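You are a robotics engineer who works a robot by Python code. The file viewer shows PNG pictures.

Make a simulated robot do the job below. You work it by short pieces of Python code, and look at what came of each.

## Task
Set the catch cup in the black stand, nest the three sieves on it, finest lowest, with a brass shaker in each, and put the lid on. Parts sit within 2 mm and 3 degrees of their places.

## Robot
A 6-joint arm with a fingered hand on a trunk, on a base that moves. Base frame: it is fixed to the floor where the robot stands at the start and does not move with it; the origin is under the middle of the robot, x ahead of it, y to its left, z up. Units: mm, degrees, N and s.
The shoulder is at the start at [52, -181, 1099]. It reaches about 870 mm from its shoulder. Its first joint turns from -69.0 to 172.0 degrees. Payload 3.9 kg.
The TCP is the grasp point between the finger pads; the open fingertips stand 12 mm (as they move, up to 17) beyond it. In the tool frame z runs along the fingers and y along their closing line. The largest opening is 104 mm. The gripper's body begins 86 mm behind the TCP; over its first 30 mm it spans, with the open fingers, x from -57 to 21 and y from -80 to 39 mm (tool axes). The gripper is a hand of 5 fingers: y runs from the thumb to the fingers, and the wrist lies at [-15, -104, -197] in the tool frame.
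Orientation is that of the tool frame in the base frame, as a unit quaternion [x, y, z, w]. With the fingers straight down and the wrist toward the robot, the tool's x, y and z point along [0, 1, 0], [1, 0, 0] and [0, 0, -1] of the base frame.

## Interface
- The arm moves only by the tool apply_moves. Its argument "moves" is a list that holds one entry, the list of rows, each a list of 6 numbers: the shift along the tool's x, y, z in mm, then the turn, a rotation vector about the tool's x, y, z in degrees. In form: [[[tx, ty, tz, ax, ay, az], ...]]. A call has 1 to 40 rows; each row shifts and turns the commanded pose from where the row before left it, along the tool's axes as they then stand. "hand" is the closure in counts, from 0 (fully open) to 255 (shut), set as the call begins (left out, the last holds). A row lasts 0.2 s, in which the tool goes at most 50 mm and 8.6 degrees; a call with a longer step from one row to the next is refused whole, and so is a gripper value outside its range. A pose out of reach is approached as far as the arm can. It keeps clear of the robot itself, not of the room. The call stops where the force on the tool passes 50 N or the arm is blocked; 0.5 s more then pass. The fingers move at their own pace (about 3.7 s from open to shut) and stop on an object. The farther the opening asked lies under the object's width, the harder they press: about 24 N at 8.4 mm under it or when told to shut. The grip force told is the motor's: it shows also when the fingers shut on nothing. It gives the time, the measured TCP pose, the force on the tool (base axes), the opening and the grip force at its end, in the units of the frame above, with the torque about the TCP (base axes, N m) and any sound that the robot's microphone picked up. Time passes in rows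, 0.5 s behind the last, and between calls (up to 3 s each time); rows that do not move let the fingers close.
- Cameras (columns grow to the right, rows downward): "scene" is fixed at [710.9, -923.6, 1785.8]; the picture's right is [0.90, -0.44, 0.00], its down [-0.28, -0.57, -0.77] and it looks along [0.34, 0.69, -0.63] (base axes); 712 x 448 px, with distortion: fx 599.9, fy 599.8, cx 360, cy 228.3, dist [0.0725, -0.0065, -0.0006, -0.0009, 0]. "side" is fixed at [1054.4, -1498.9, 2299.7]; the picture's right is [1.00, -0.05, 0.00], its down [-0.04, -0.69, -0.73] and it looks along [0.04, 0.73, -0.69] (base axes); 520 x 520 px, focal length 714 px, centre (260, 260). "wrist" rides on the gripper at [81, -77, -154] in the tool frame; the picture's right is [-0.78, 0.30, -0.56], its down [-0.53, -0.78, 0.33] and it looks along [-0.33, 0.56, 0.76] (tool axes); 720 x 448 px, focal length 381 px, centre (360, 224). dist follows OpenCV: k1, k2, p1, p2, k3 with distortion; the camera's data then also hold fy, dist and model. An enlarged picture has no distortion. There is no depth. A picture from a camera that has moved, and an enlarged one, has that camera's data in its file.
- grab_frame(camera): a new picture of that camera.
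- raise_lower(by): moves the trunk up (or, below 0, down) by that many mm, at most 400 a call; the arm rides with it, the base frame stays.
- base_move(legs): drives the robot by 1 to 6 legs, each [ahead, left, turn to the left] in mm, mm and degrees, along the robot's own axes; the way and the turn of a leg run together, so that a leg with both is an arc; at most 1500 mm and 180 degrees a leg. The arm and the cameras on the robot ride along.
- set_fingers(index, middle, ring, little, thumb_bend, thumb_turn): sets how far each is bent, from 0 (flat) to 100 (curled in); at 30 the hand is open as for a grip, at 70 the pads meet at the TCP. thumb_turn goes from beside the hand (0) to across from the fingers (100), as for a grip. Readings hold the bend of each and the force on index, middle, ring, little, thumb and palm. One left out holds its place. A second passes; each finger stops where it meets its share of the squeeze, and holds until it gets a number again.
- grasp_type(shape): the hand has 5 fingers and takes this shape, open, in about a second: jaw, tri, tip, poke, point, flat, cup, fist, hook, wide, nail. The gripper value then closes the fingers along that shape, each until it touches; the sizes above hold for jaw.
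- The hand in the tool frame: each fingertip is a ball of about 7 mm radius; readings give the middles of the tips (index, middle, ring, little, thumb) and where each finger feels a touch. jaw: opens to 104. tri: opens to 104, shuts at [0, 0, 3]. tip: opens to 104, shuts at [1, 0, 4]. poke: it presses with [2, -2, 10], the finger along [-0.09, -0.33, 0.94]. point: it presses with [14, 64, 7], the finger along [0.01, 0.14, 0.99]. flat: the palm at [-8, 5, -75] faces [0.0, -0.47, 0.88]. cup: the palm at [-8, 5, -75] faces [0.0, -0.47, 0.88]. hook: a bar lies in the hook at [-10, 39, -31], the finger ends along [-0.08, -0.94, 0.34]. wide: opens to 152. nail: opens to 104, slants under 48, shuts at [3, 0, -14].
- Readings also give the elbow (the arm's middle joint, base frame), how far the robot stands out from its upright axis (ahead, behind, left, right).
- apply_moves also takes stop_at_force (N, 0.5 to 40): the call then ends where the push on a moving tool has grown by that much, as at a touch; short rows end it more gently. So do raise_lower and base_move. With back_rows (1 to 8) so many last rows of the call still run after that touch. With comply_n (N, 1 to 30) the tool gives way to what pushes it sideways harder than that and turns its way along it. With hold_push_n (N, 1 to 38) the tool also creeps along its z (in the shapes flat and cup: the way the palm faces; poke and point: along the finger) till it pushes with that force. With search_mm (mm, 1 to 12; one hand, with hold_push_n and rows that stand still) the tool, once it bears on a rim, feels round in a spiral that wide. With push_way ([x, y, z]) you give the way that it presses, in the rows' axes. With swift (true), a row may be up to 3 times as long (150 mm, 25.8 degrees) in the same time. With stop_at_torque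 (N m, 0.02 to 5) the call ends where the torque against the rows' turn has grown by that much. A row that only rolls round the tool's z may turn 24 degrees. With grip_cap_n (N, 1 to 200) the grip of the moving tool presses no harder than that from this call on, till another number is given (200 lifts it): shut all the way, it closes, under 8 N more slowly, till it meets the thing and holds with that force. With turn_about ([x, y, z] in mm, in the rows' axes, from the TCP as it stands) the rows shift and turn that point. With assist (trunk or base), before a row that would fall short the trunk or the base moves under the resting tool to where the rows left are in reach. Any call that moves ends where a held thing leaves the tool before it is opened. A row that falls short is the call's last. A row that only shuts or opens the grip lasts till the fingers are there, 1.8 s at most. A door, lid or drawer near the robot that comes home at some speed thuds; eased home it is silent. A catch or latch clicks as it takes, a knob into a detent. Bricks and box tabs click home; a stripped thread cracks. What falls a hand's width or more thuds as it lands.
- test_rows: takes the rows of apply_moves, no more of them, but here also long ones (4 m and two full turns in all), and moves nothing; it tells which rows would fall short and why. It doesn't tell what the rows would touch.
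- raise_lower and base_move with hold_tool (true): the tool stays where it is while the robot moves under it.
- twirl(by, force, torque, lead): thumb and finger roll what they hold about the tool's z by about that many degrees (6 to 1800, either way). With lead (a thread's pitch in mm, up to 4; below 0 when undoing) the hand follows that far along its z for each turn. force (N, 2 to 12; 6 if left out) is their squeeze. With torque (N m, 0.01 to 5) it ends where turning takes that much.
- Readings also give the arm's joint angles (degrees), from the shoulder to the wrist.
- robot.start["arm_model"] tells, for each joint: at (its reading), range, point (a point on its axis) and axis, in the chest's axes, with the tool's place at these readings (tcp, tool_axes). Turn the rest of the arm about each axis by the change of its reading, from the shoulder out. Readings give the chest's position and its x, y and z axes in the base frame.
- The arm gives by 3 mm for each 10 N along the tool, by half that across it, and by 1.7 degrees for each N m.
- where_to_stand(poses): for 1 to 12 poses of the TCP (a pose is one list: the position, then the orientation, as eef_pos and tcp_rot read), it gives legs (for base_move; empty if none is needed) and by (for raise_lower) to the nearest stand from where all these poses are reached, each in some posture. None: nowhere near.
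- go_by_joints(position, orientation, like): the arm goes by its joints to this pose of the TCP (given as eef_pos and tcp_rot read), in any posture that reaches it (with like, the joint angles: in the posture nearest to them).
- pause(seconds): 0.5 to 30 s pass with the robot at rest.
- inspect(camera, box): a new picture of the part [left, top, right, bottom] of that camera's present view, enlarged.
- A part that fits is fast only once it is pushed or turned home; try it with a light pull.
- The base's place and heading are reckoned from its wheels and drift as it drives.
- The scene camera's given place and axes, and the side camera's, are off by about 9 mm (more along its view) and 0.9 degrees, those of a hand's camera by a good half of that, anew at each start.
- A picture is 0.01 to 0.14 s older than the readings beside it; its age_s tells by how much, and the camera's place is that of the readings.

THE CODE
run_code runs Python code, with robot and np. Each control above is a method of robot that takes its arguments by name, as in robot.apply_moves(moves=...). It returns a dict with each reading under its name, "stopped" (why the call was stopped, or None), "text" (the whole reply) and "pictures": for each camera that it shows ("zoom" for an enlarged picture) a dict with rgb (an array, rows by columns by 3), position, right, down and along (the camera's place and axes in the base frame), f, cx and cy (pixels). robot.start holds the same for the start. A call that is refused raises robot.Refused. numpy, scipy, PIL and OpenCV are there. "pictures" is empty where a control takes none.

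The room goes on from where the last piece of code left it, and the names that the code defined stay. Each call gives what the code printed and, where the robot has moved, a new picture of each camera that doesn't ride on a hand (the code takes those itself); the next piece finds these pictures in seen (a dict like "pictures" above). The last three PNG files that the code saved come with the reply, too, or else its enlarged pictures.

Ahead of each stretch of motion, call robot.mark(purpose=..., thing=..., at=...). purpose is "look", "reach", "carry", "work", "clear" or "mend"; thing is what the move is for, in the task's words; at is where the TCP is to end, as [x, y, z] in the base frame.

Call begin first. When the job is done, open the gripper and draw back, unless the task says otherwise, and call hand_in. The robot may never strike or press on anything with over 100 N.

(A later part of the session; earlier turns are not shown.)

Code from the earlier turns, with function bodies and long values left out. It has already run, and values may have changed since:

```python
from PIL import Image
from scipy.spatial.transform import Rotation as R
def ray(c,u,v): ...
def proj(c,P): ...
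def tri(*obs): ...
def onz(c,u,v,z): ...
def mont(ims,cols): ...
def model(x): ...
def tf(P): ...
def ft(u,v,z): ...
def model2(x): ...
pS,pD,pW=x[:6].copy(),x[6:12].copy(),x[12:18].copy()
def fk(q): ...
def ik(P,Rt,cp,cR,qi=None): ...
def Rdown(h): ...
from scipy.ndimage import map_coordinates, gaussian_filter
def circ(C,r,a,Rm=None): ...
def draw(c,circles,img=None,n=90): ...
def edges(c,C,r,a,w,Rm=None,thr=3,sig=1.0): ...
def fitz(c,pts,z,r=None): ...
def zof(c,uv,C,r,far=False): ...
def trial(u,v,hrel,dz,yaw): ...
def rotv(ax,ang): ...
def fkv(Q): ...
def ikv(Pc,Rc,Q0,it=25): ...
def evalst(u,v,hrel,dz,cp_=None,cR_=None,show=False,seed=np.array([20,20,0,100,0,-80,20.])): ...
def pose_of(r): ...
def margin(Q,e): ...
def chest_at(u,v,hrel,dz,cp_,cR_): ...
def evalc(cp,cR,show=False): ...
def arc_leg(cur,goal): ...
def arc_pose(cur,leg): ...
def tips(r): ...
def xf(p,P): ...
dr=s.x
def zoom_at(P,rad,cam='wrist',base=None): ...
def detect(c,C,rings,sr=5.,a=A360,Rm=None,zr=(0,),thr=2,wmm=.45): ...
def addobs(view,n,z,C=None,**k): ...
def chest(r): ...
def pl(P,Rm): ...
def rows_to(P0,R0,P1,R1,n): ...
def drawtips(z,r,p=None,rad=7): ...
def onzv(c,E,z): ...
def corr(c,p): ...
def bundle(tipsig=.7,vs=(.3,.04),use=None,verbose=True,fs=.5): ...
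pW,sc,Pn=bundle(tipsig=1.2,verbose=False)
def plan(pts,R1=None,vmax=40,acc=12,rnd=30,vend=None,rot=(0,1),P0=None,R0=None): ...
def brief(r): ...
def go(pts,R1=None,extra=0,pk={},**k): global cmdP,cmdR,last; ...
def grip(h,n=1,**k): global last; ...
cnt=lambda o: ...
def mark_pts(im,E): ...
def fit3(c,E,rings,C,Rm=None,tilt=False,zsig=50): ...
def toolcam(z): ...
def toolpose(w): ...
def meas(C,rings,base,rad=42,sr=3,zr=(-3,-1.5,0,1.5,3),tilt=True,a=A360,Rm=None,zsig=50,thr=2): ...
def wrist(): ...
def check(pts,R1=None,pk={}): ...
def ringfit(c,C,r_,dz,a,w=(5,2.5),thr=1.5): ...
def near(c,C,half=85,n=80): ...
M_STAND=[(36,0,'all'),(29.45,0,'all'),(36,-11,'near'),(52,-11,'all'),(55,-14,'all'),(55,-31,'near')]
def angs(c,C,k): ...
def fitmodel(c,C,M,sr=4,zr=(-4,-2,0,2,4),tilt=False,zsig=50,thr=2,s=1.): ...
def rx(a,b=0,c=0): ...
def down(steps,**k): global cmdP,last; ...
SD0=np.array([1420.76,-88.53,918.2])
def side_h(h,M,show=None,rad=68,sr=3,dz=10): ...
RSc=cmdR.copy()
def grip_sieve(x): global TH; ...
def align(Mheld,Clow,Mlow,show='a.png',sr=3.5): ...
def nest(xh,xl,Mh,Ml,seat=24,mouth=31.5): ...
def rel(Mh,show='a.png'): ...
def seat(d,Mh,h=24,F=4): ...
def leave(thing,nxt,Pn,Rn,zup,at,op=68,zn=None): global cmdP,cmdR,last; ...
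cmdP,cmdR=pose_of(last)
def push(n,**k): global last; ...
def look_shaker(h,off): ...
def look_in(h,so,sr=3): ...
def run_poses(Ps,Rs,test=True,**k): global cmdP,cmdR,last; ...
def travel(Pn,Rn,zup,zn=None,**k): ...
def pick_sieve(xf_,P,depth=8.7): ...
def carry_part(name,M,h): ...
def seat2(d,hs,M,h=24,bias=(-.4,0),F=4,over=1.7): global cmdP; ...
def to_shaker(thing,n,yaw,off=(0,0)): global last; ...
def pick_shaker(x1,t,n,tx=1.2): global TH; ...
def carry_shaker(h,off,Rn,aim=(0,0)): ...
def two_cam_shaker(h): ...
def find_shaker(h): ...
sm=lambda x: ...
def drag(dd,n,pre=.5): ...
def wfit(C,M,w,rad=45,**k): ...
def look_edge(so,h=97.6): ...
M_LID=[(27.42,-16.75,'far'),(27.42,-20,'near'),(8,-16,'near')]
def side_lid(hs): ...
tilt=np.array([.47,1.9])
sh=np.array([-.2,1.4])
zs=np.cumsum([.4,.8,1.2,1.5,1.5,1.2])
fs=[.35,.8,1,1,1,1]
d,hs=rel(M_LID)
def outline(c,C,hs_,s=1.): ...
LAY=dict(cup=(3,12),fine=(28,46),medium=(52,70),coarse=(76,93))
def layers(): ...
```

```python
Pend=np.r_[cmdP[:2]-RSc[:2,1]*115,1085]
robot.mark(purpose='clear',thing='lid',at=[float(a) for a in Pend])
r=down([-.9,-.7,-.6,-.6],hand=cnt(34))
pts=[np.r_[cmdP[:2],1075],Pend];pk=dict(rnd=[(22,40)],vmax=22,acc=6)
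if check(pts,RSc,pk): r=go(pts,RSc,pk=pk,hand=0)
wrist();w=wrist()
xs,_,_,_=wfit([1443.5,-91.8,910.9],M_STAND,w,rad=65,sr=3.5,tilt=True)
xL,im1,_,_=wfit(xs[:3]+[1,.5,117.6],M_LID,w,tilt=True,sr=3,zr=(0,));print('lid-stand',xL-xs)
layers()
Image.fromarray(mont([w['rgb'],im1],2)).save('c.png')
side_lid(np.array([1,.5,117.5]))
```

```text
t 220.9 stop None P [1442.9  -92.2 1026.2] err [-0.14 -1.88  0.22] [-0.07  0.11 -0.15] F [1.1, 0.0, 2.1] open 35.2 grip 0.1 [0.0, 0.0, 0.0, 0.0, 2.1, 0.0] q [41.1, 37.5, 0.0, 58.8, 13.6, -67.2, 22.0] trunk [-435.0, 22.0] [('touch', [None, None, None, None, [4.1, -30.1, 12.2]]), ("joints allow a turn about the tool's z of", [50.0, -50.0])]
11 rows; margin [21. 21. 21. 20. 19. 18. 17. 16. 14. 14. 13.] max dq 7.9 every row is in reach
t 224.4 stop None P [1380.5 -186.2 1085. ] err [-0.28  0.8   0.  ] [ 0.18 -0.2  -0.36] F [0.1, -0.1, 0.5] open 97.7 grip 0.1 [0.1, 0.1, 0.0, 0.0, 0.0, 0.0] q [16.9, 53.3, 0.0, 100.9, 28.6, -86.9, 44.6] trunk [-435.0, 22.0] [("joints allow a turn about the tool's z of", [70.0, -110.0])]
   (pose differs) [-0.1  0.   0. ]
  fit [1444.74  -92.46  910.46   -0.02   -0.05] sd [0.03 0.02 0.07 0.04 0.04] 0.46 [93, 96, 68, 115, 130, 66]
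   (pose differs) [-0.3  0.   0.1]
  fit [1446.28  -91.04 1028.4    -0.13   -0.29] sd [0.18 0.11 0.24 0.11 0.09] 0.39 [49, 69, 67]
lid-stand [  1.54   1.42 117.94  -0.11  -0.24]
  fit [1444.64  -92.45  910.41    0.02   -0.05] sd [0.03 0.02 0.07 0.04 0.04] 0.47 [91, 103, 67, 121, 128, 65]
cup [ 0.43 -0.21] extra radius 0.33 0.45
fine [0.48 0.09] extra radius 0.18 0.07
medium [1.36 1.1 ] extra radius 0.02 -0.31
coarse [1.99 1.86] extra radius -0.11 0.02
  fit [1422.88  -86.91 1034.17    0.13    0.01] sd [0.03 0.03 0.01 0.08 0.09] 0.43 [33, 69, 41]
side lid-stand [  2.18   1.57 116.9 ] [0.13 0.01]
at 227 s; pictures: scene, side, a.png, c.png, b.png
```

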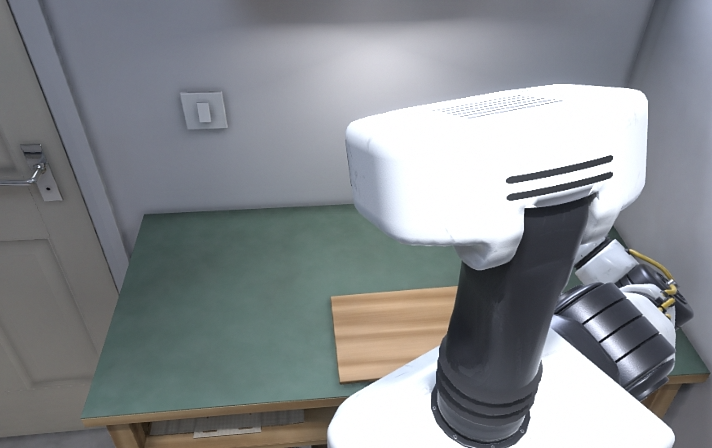

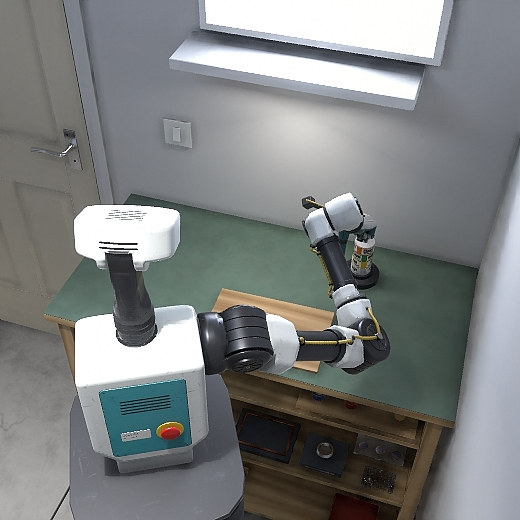

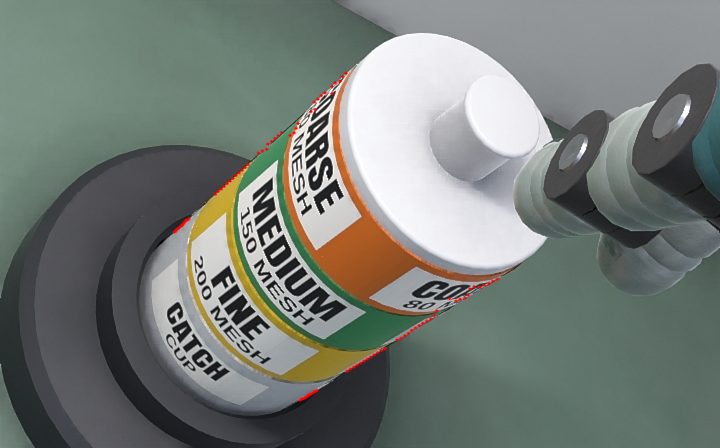

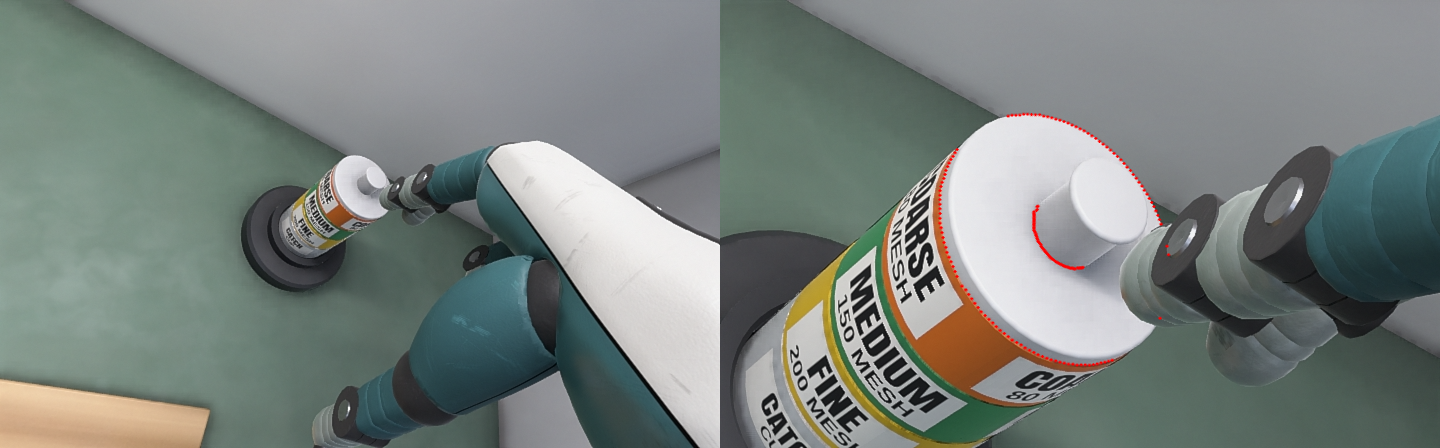

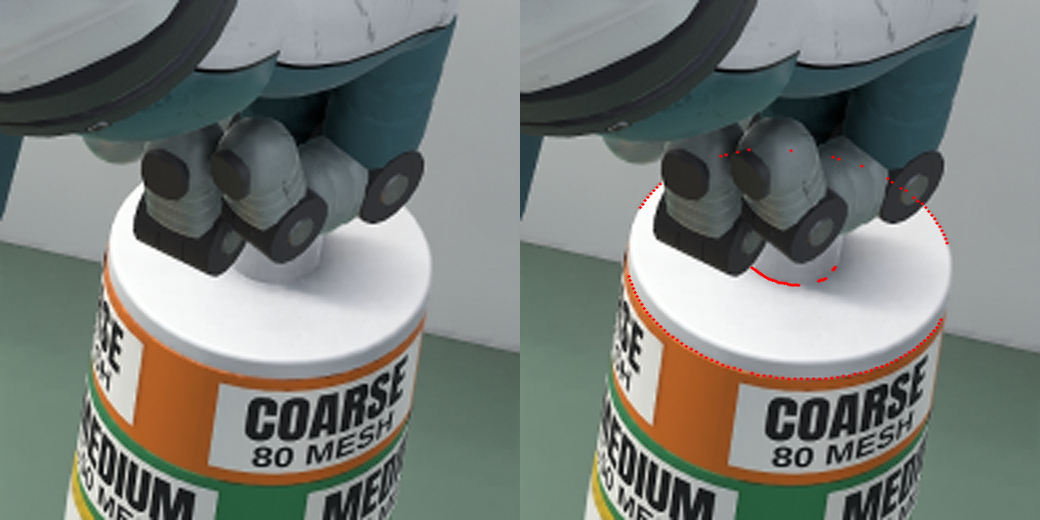

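```python
xy=np.array([1443.7,-91.7]);Pq=np.r_[xy,1000.5]
pts=[np.r_[xy,1072],Pq];pk=dict(rnd=[(45,25)],vmax=18,acc=5)
if check(pts,RSc,pk):
    robot.mark(purpose='mend',thing='coarse sieve',at=[float(a) for a in Pq])
    r=go(pts,RSc,pk=pk,hand=cnt(74))
    wrist();w=wrist();P,Rt=toolpose(w)
    xs,_,_,_=wfit([1443.5,-91.8,910.9],M_STAND,w,rad=65,sr=3.5,tilt=True)
    xL,im1,_,_=wfit(xs[:3]+[2,1.5,117.6],M_LID,w,tilt=True,sr=3,zr=(0,));print('lid-stand',xL-xs,'tcp-stand',P-xs[:3])
    layers();Image.fromarray(mont([w['rgb'],im1],2)).save('c.png')
```

```text
14 rows; margin [14. 14. 15. 17. 18. 19. 20. 20. 21. 20. 19. 19. 18. 18.] max dq 6.9 every row is in reach
t 233.3 stop None P [1443.3  -91.2 1000.3] err [-0.4  0.5 -0.2] [ 0.07 -0.17 -0.36] F [-0.4, -0.5, 0.6] open 76.7 grip 0.1 [0.0, 0.0, 0.0, 0.0, 0.1, 0.0] q [42.7, 36.3, 0.0, 53.1, 13.7, -64.9, 20.6] trunk [-435.0, 22.0] [("joints allow a turn about the tool's z of", [40.0, -40.0])]
  fit [1443.46  -92.68  911.54   -0.05   -0.02] sd [0.02 0.01 0.06 0.04 0.04] 0.43 [102, 109, 67, 125, 118, 58]
  fit [1445.02  -90.58 1029.39   -0.39   -0.38] sd [0.09 0.04 0.14 0.12 0.1 ] 0.37 [50, 70, 67]
lid-stand [  1.56   2.1  117.84  -0.34  -0.36] tcp-stand [-0.51  0.28 88.53]
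  fit [1443.46  -92.68  911.55   -0.06   -0.03] sd [0.02 0.01 0.06 0.04 0.04] 0.43 [103, 108, 68, 122, 116, 58]
cup [0.53 0.16] extra radius 0.27 0.46
fine [0.67 0.75] extra radius 0.09 0.07
medium [1.37 1.12] extra radius -0.14 -0.31
coarse [1.97 1.45] extra radius -0.28 -0.09
at 233 s; pictures: scene, side, a.png, b.png, c.png
```

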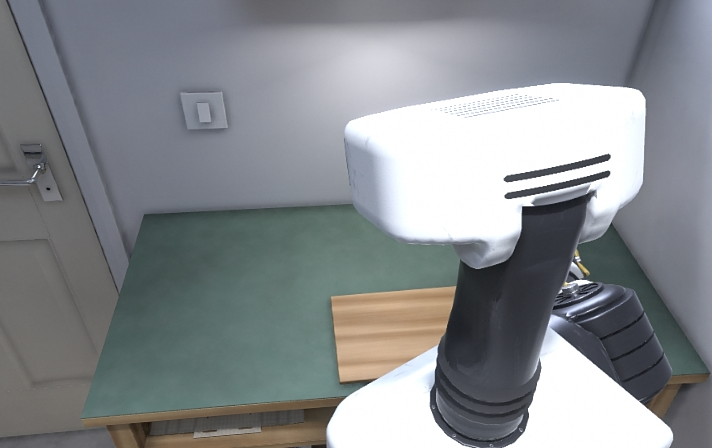

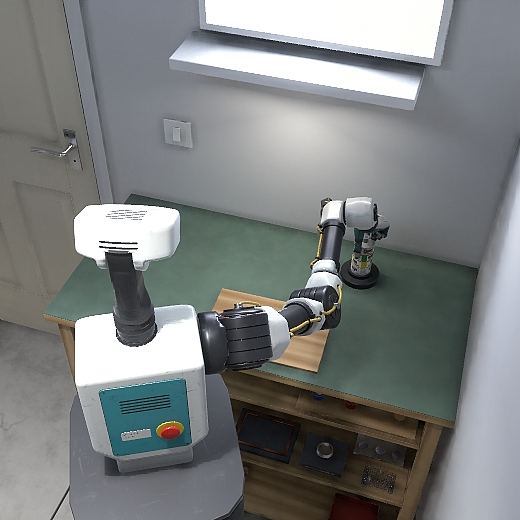

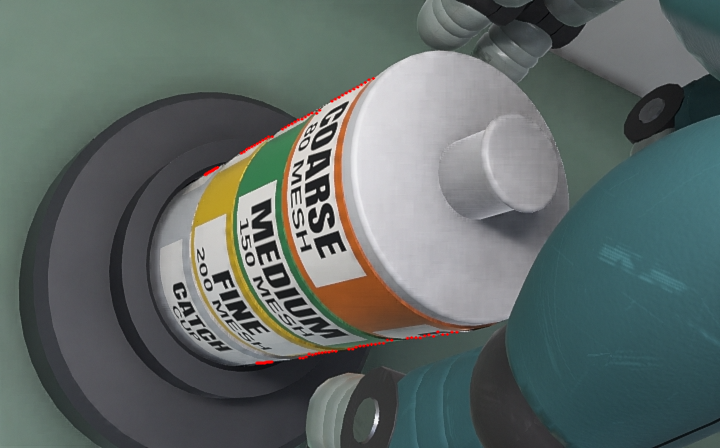

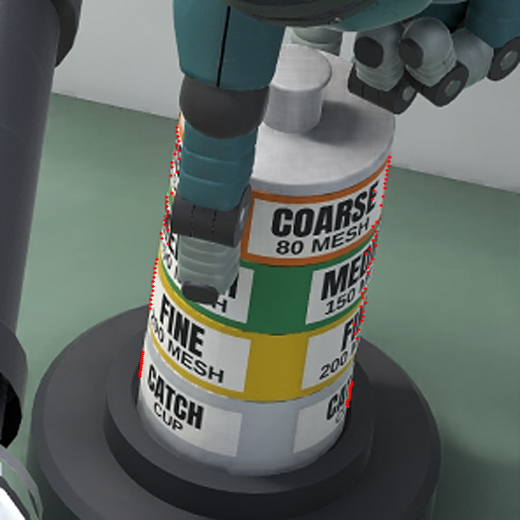

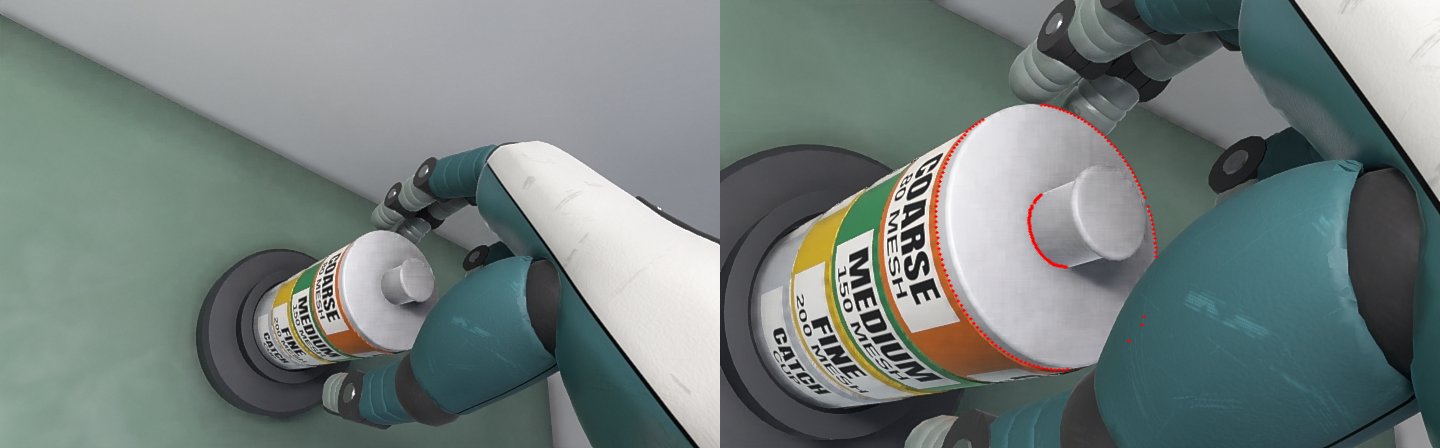

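```python
r=grip(255,9,grip_cap_n=4)
def survey():
    wrist();w=wrist();P,Rt=toolpose(w)
    xs,_,_,_=wfit([1443.5,-91.8,910.9],M_STAND,w,rad=65,sr=3.5,tilt=True)
    xL,im1,_,_=wfit(xs[:3]+[.5,.5,117.7],M_LID,w,tilt=True,sr=3.5,zr=(0,));print('lid-stand',xL-xs,'tcp-stand',P-xs[:3])
    side_lid(np.r_[(xL-xs)[:2],117.5])
    layers();Image.fromarray(mont([w['rgb'],im1],2)).save('c.png')
survey()
```

```text
t 236.5 stop None P [1443.6  -91.  1000.4] err [-0.1  0.7 -0.1] [ 0.1  -0.06 -0.36] F [0.2, 1.4, 0.2] open 47.7 grip 4.0 [2.3, 2.3, 0.0, 0.1, 4.0, 0.1] q [42.7, 36.4, 0.0, 53.1, 13.7, -64.9, 20.6] trunk [-435.0, 22.0] [('mean force', [0.04, 0.3, -0.02]), ('touch', [[8.5, 22.2, 4.0], [-7.5, 22.6, 3.9], None, None, [0.2, -31.4, 2.7]]), ("joints allow a turn about the tool's z of", [40.0, -40.0])]
tips [[7.8, 28.9, 3.9], [-9.5, 27.8, 3.7], [-25.1, -6.5, -61.6], [-36.9, -6.7, -66.5], [-0.8, -36.4, 3.0]]
  fit [1443.46  -92.6   911.45   -0.11   -0.04] sd [0.02 0.01 0.05 0.04 0.04] 0.43 [118, 101, 68, 119, 125, 60]
  fit [1442.61  -94.49 1029.22    0.01   -0.46] sd [0.11 0.04 0.18 0.14 0.12] 0.4 [52, 62, 64]
lid-stand [ -0.85  -1.89 117.76   0.12  -0.42] tcp-stand [-0.27  0.36 88.68]
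  fit [1420.46  -90.73 1034.17    0.67   -0.28] sd [0.04 0.03 0.01 0.08 0.13] 0.36 [33, 53, 52]
side lid-stand [ -0.37  -2.21 116.9 ] [ 0.67 -0.28]
  fit [1443.46  -92.6   911.43   -0.12   -0.06] sd [0.02 0.01 0.05 0.04 0.04] 0.43 [116, 100, 68, 117, 121, 60]
cup [0.49 0.01] extra radius 0.31 0.46
fine [-0.25 -0.88] extra radius 0.36 0.19
medium [ 0.17 -1.11] extra radius -0.37 -0.11
coarse [-0.14 -1.33] extra radius -0.83 -0.06
at 237 s; pictures: scene, side, a.png, b.png, c.png
```

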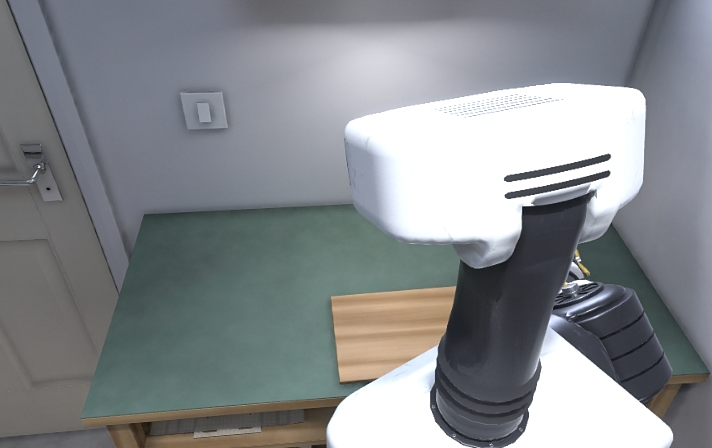

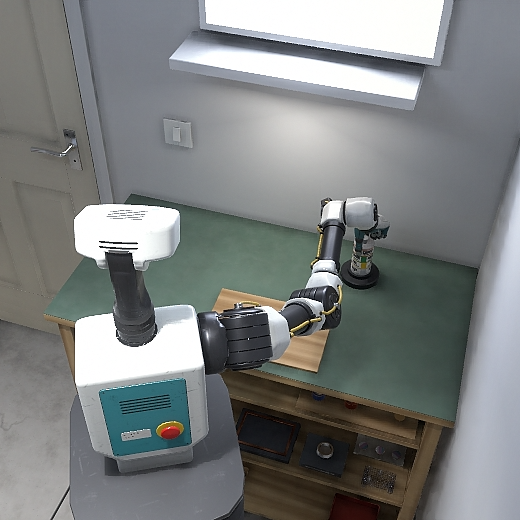

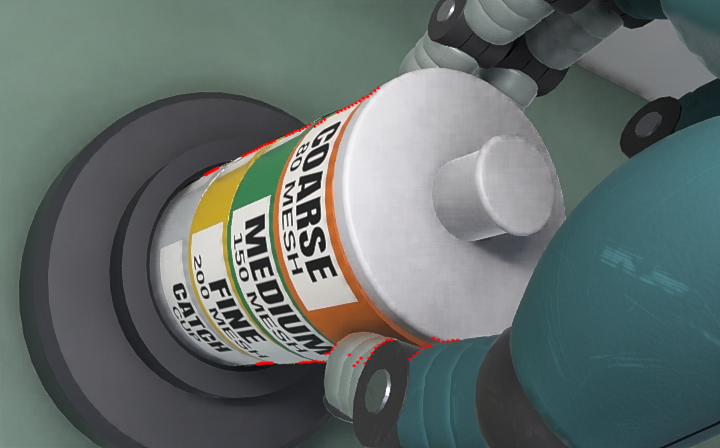

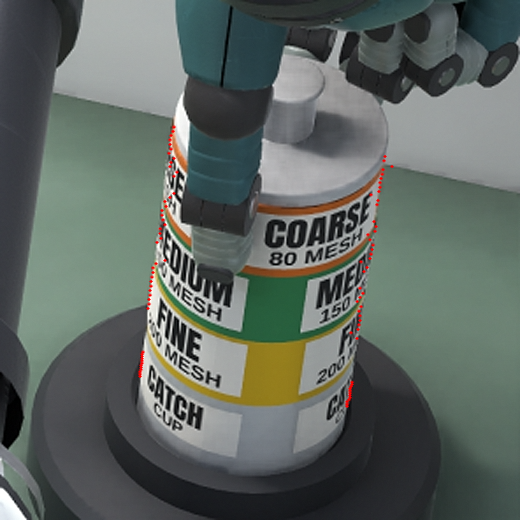

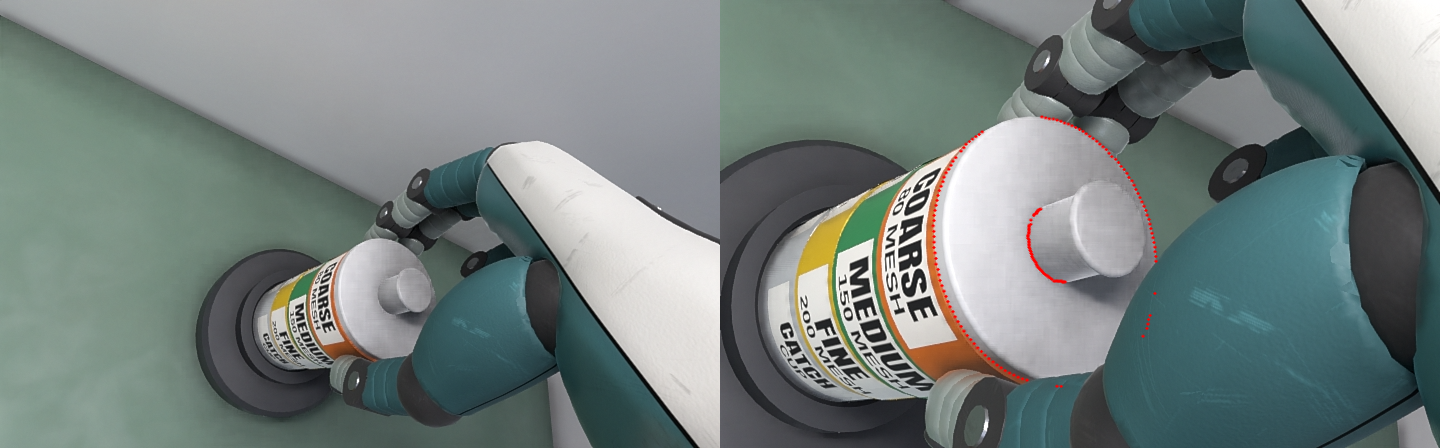

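```python
r=down([np.array([.15,.5,0]),np.array([.15,.6,0]),np.array([.1,.5,0])])
survey()
```

```text
t 237.2 stop None P [1445.4  -91.1  998.7] err [ 1.3 -1.  -1.8] [ 0.1  -0.06 -0.36] F [0.0, 0.1, 0.0] open 48.0 grip 4.0 [2.1, 2.3, 0.0, 0.0, 4.3, 0.0] q [43.1, 36.3, 0.0, 52.3, 13.7, -64.5, 20.4] trunk [-435.0, 22.0] [('touch', [[7.6, 21.4, 4.2], [-7.5, 22.2, 4.0], None, None, [0.3, -31.5, 2.6]]), ("joints allow a turn about the tool's z of", [40.0, -40.0])]
  fit [1442.99  -92.14  911.91   -0.03    0.  ] sd [0.02 0.01 0.06 0.05 0.04] 0.43 [110, 110, 64, 124, 119, 58]
  fit [1443.04  -93.43 1029.55   -0.38   -0.27] sd [0.09 0.04 0.16 0.11 0.12] 0.39 [52, 63, 64]
lid-stand [  0.06  -1.29 117.64  -0.36  -0.28] tcp-stand [ 0.73  0.89 88.36]
  fit [1421.16  -90.61 1034.17    0.6     0.15] sd [0.04 0.03 0.01 0.08 0.11] 0.4 [34, 52, 52]
side lid-stand [  0.34  -2.11 116.9 ] [0.6  0.15]
  fit [1442.98  -92.14  911.93   -0.04   -0.03] sd [0.02 0.01 0.06 0.05 0.04] 0.42 [106, 110, 64, 125, 119, 58]
cup [0.56 0.13] extra radius 0.28 0.44
fine [ 0.06 -0.67] extra radius 0.31 0.3
medium [ 0.23 -0.77] extra radius -0.45 -0.15
coarse [ 0.44 -0.82] extra radius -1.11 -0.01
at 237 s; pictures: scene, side, a.png, b.png, c.png
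```

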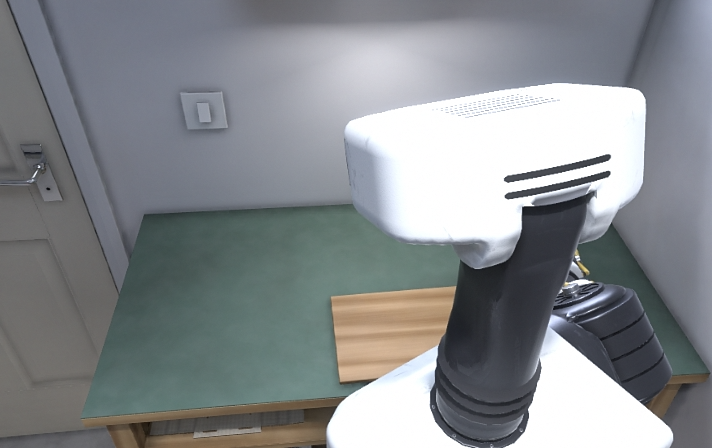

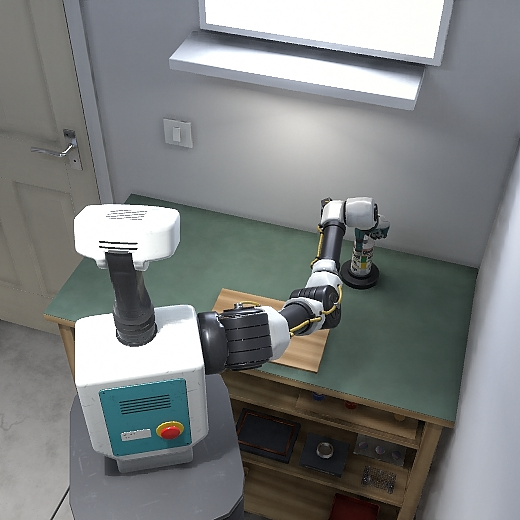

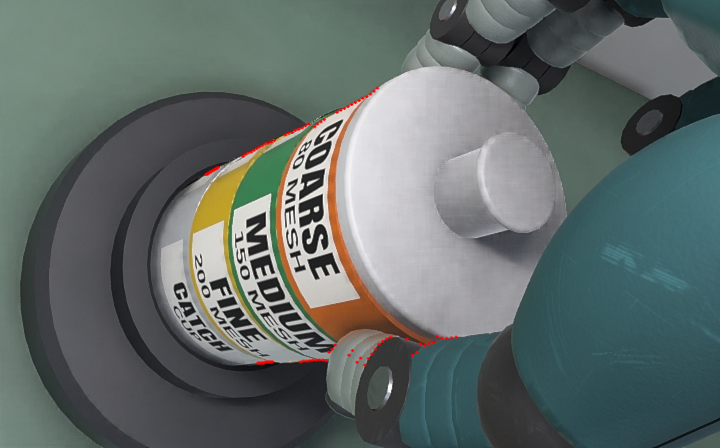

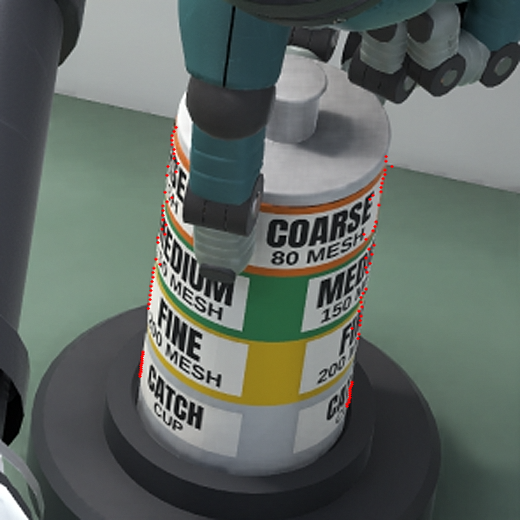

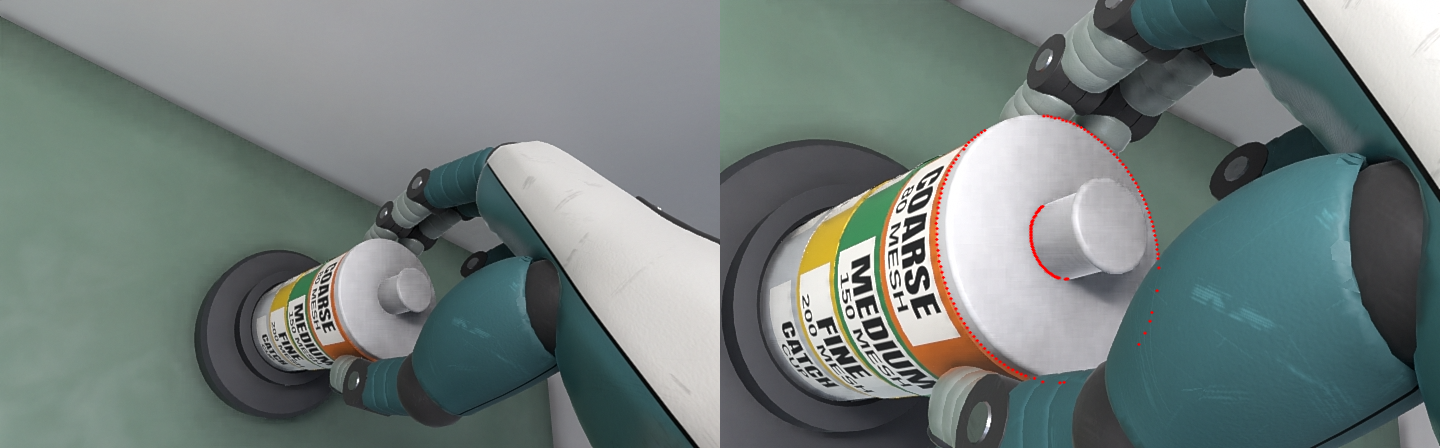

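```python
r=down([np.array([-.1,.6,.2]),np.array([-.1,.6,.1])])
survey()
```

```text
t 237.8 stop None P [1443.7  -89.1  999.2] err [-0.2 -0.2 -1.6] [ 0.1  -0.06 -0.36] F [0.5, -1.0, 0.4] open 48.0 grip 3.9 [2.1, 2.2, 0.0, 0.0, 4.5, 0.0] q [43.6, 36.1, 0.0, 51.5, 13.4, -64.3, 20.1] trunk [-435.0, 22.0] [('touch', [[6.9, 22.1, 3.5], [-7.6, 22.5, 3.2], None, None, [-0.3, -31.0, 2.1]]), ("joints allow a turn about the tool's z of", [40.0, -40.0])]
  fit [1443.74  -90.72  911.48    0.02   -0.02] sd [0.02 0.01 0.05 0.04 0.05] 0.42 [108, 106, 67, 118, 119, 57]
  fit [1443.74  -90.56 1029.11   -0.35   -0.47] sd [0.09 0.04 0.16 0.14 0.11] 0.36 [47, 63, 64]
lid-stand [ -0.01   0.16 117.63  -0.37  -0.45] tcp-stand [ 0.58  2.45 88.36]
  fit [1421.23  -88.82 1034.17    0.33   -0.29] sd [0.04 0.03 0.01 0.08 0.12] 0.42 [33, 54, 52]
side lid-stand [  0.47  -0.3  116.9 ] [ 0.33 -0.29]
  fit [1443.75  -90.72  911.46    0.02   -0.02] sd [0.02 0.01 0.05 0.04 0.04] 0.43 [111, 105, 68, 122, 119, 57]
cup [0.54 0.14] extra radius 0.26 0.45
fine [ 0.01 -0.54] extra radius 0.32 0.24
medium [ 0.15 -1.52] extra radius 0.74 0.15
coarse [0.74 0.71] extra radius -1.21 -0.09
at 238 s; pictures: scene, side, a.png, b.png, c.png
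```

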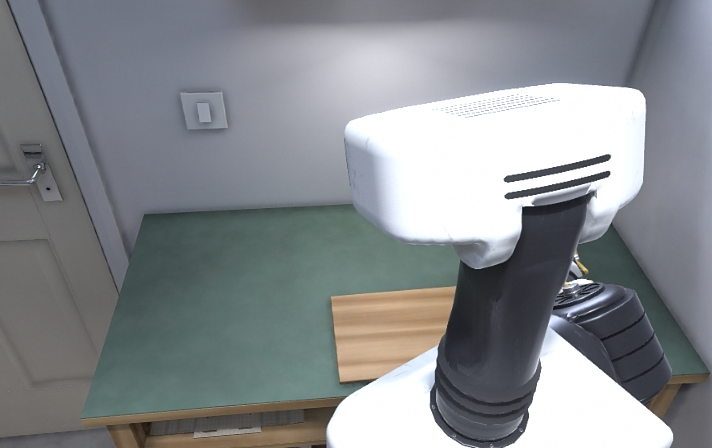

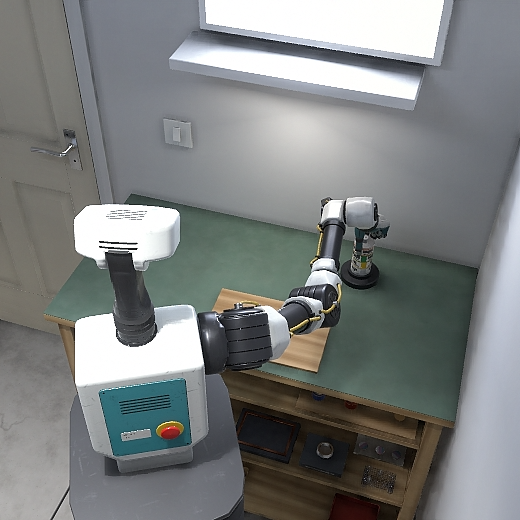

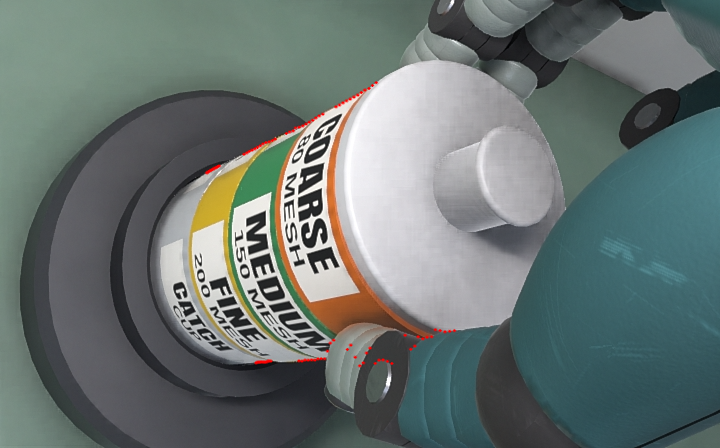

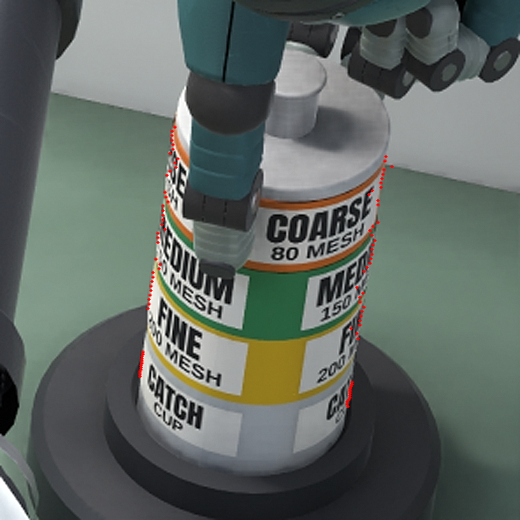

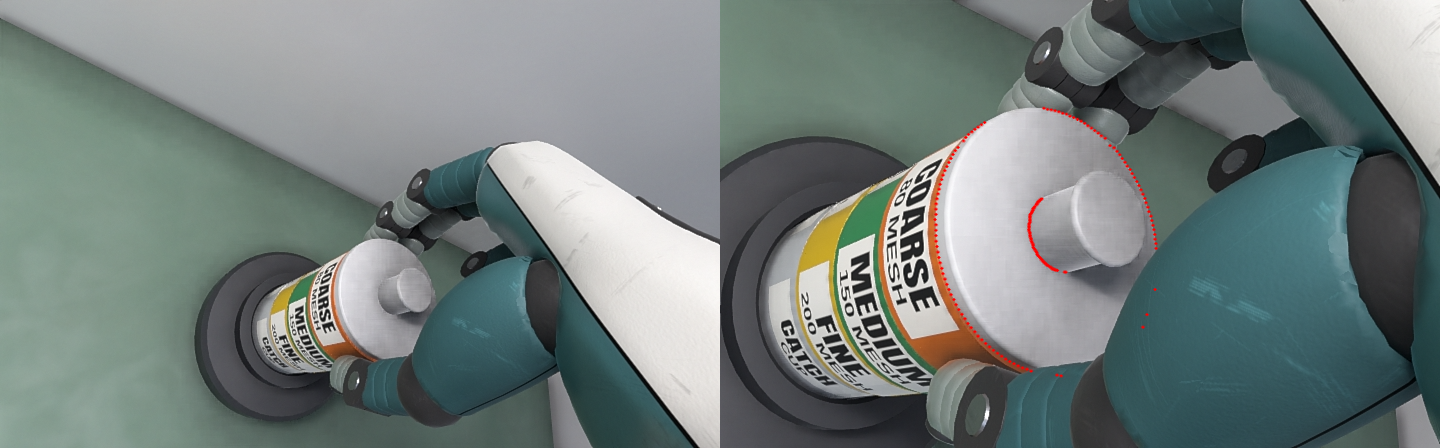

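```python
Pend=np.array([1310,-165,1085.])
robot.mark(purpose='clear',thing='coarse sieve',at=[float(a) for a in Pend])
r=grip(cnt(76),3)
pts=[np.r_[cmdP[:2],1078],Pend];pk=dict(rnd=[(22,40)],vmax=24,acc=7)
if max(r['finger forces'])<.4 and check(pts,RSc,pk):
    r=go(pts,RSc,pk=pk,hand=0)
wrist();wrist();survey()
```

```text
t 239.4 stop None P [1444.1  -88.8 1000.2] err [ 0.2  0.1 -0.6] [ 0.1  -0.06 -0.36] F [-0.3, 0.5, 0.0] open 77.1 grip 0.1 [0.0, 0.0, 0.0, 0.0, 0.0, 0.1] q [43.7, 36.0, 0.0, 51.5, 13.3, -64.3, 20.2] trunk [-435.0, 22.0] [('mean force', [0.19, -0.13, -0.06]), ("joints allow a turn about the tool's z of", [40.0, -40.0])]
tips [[8.6, 45.7, 4.4], [-8.1, 45.3, 3.6], [-25.1, -7.0, -55.4], [-36.8, -7.8, -62.1], [-0.3, -45.9, 2.6]]
13 rows; margin [18. 18. 19. 20. 21. 21. 21. 21. 21. 21. 21. 19. 19.] max dq 8.2 every row is in reach
t 243.0 stop None P [1310.7 -163.9 1083.5] err [ 0.7  1.1 -1.5] [ 0.1  -0.06 -0.36] F [-0.3, -0.4, -0.4] open 103.2 grip 0.0 [0.1, 0.0, 0.0, 0.1, 0.1, 0.0] q [26.6, 35.3, 0.0, 100.6, 12.0, -96.6, 37.5] trunk [-435.0, 22.0] [("joints allow a turn about the tool's z of", [60.0, -110.0])]
  fit [1443.65  -93.07  910.5    -0.02    0.03] sd [0.05 0.02 0.07 0.03 0.03] 0.48 [106, 96, 68, 117, 130, 69]
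  fit [1443.62  -93.04 1028.25    0.08   -0.22] sd [0.35 0.12 0.33 0.12 0.11] 0.39 [31, 47, 46]
lid-stand [ -0.02   0.03 117.75   0.1   -0.25] tcp-stand [-134.67  -70.57  172.58]
  fit [1421.36  -88.69 1034.17    0.39    0.04] sd [0.03 0.02 0.01 0.05 0.07] 0.38 [66, 70, 50]
side lid-stand [  0.6   -0.18 116.9 ] [0.39 0.04]
  fit [1443.64  -93.07  910.5    -0.04    0.03] sd [0.05 0.02 0.07 0.03 0.03] 0.48 [106, 96, 69, 116, 130, 69]
cup [0.54 0.15] extra radius 0.3 0.45
fine [-0.06 -0.62] extra radius 0.36 0.2
medium [ 0.02 -1.13] extra radius 0.44 -0.19
coarse [0.9  1.13] extra radius 1.43 -0.16
at 243 s; pictures: scene, side, a.png, b.png, c.png
```

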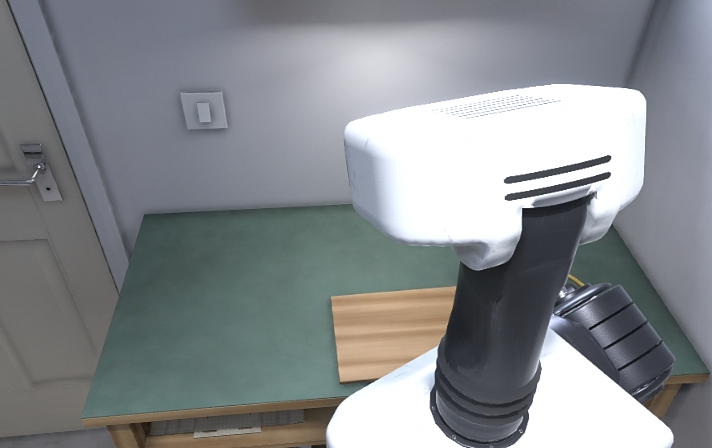

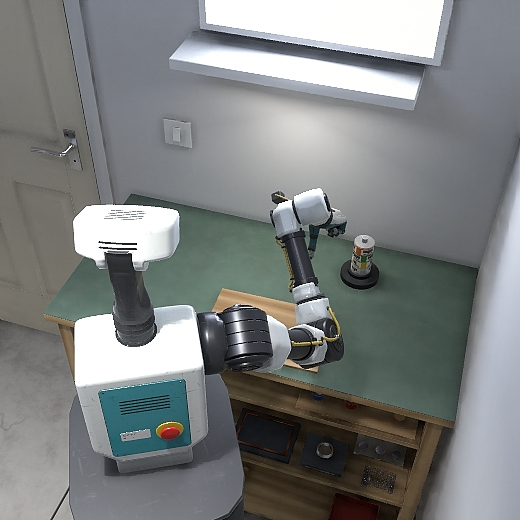

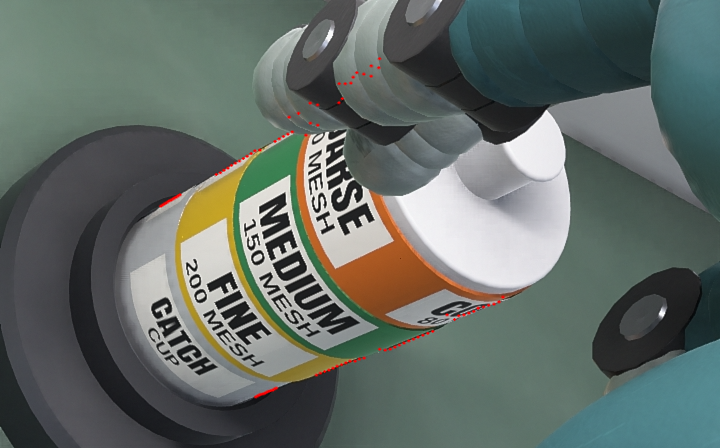

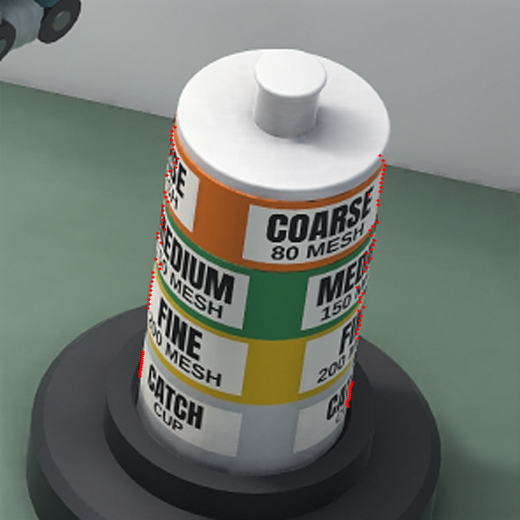

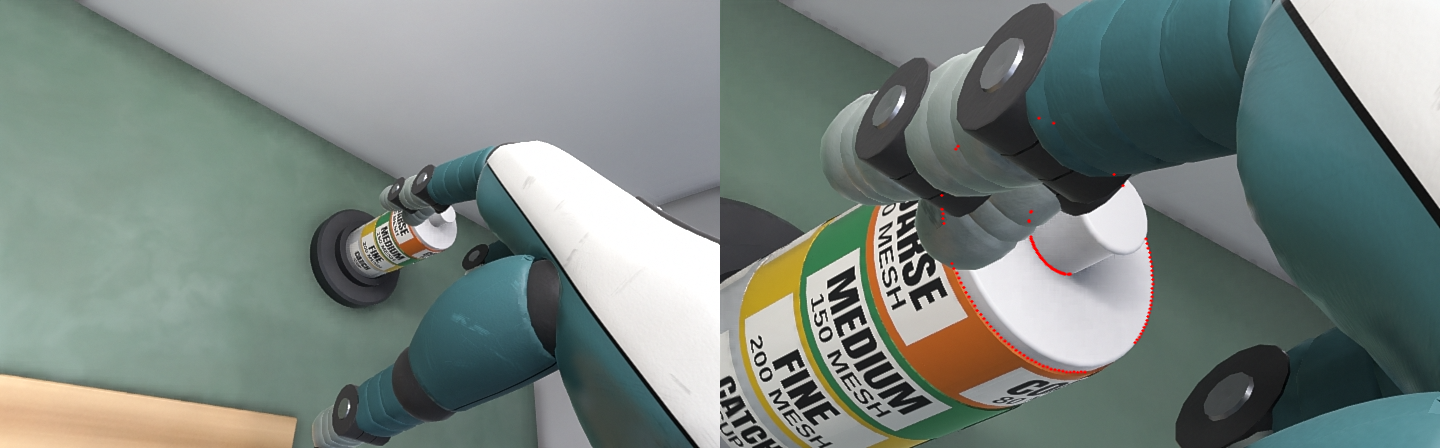

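Request:
hand_in()

```text
Handed in.
```

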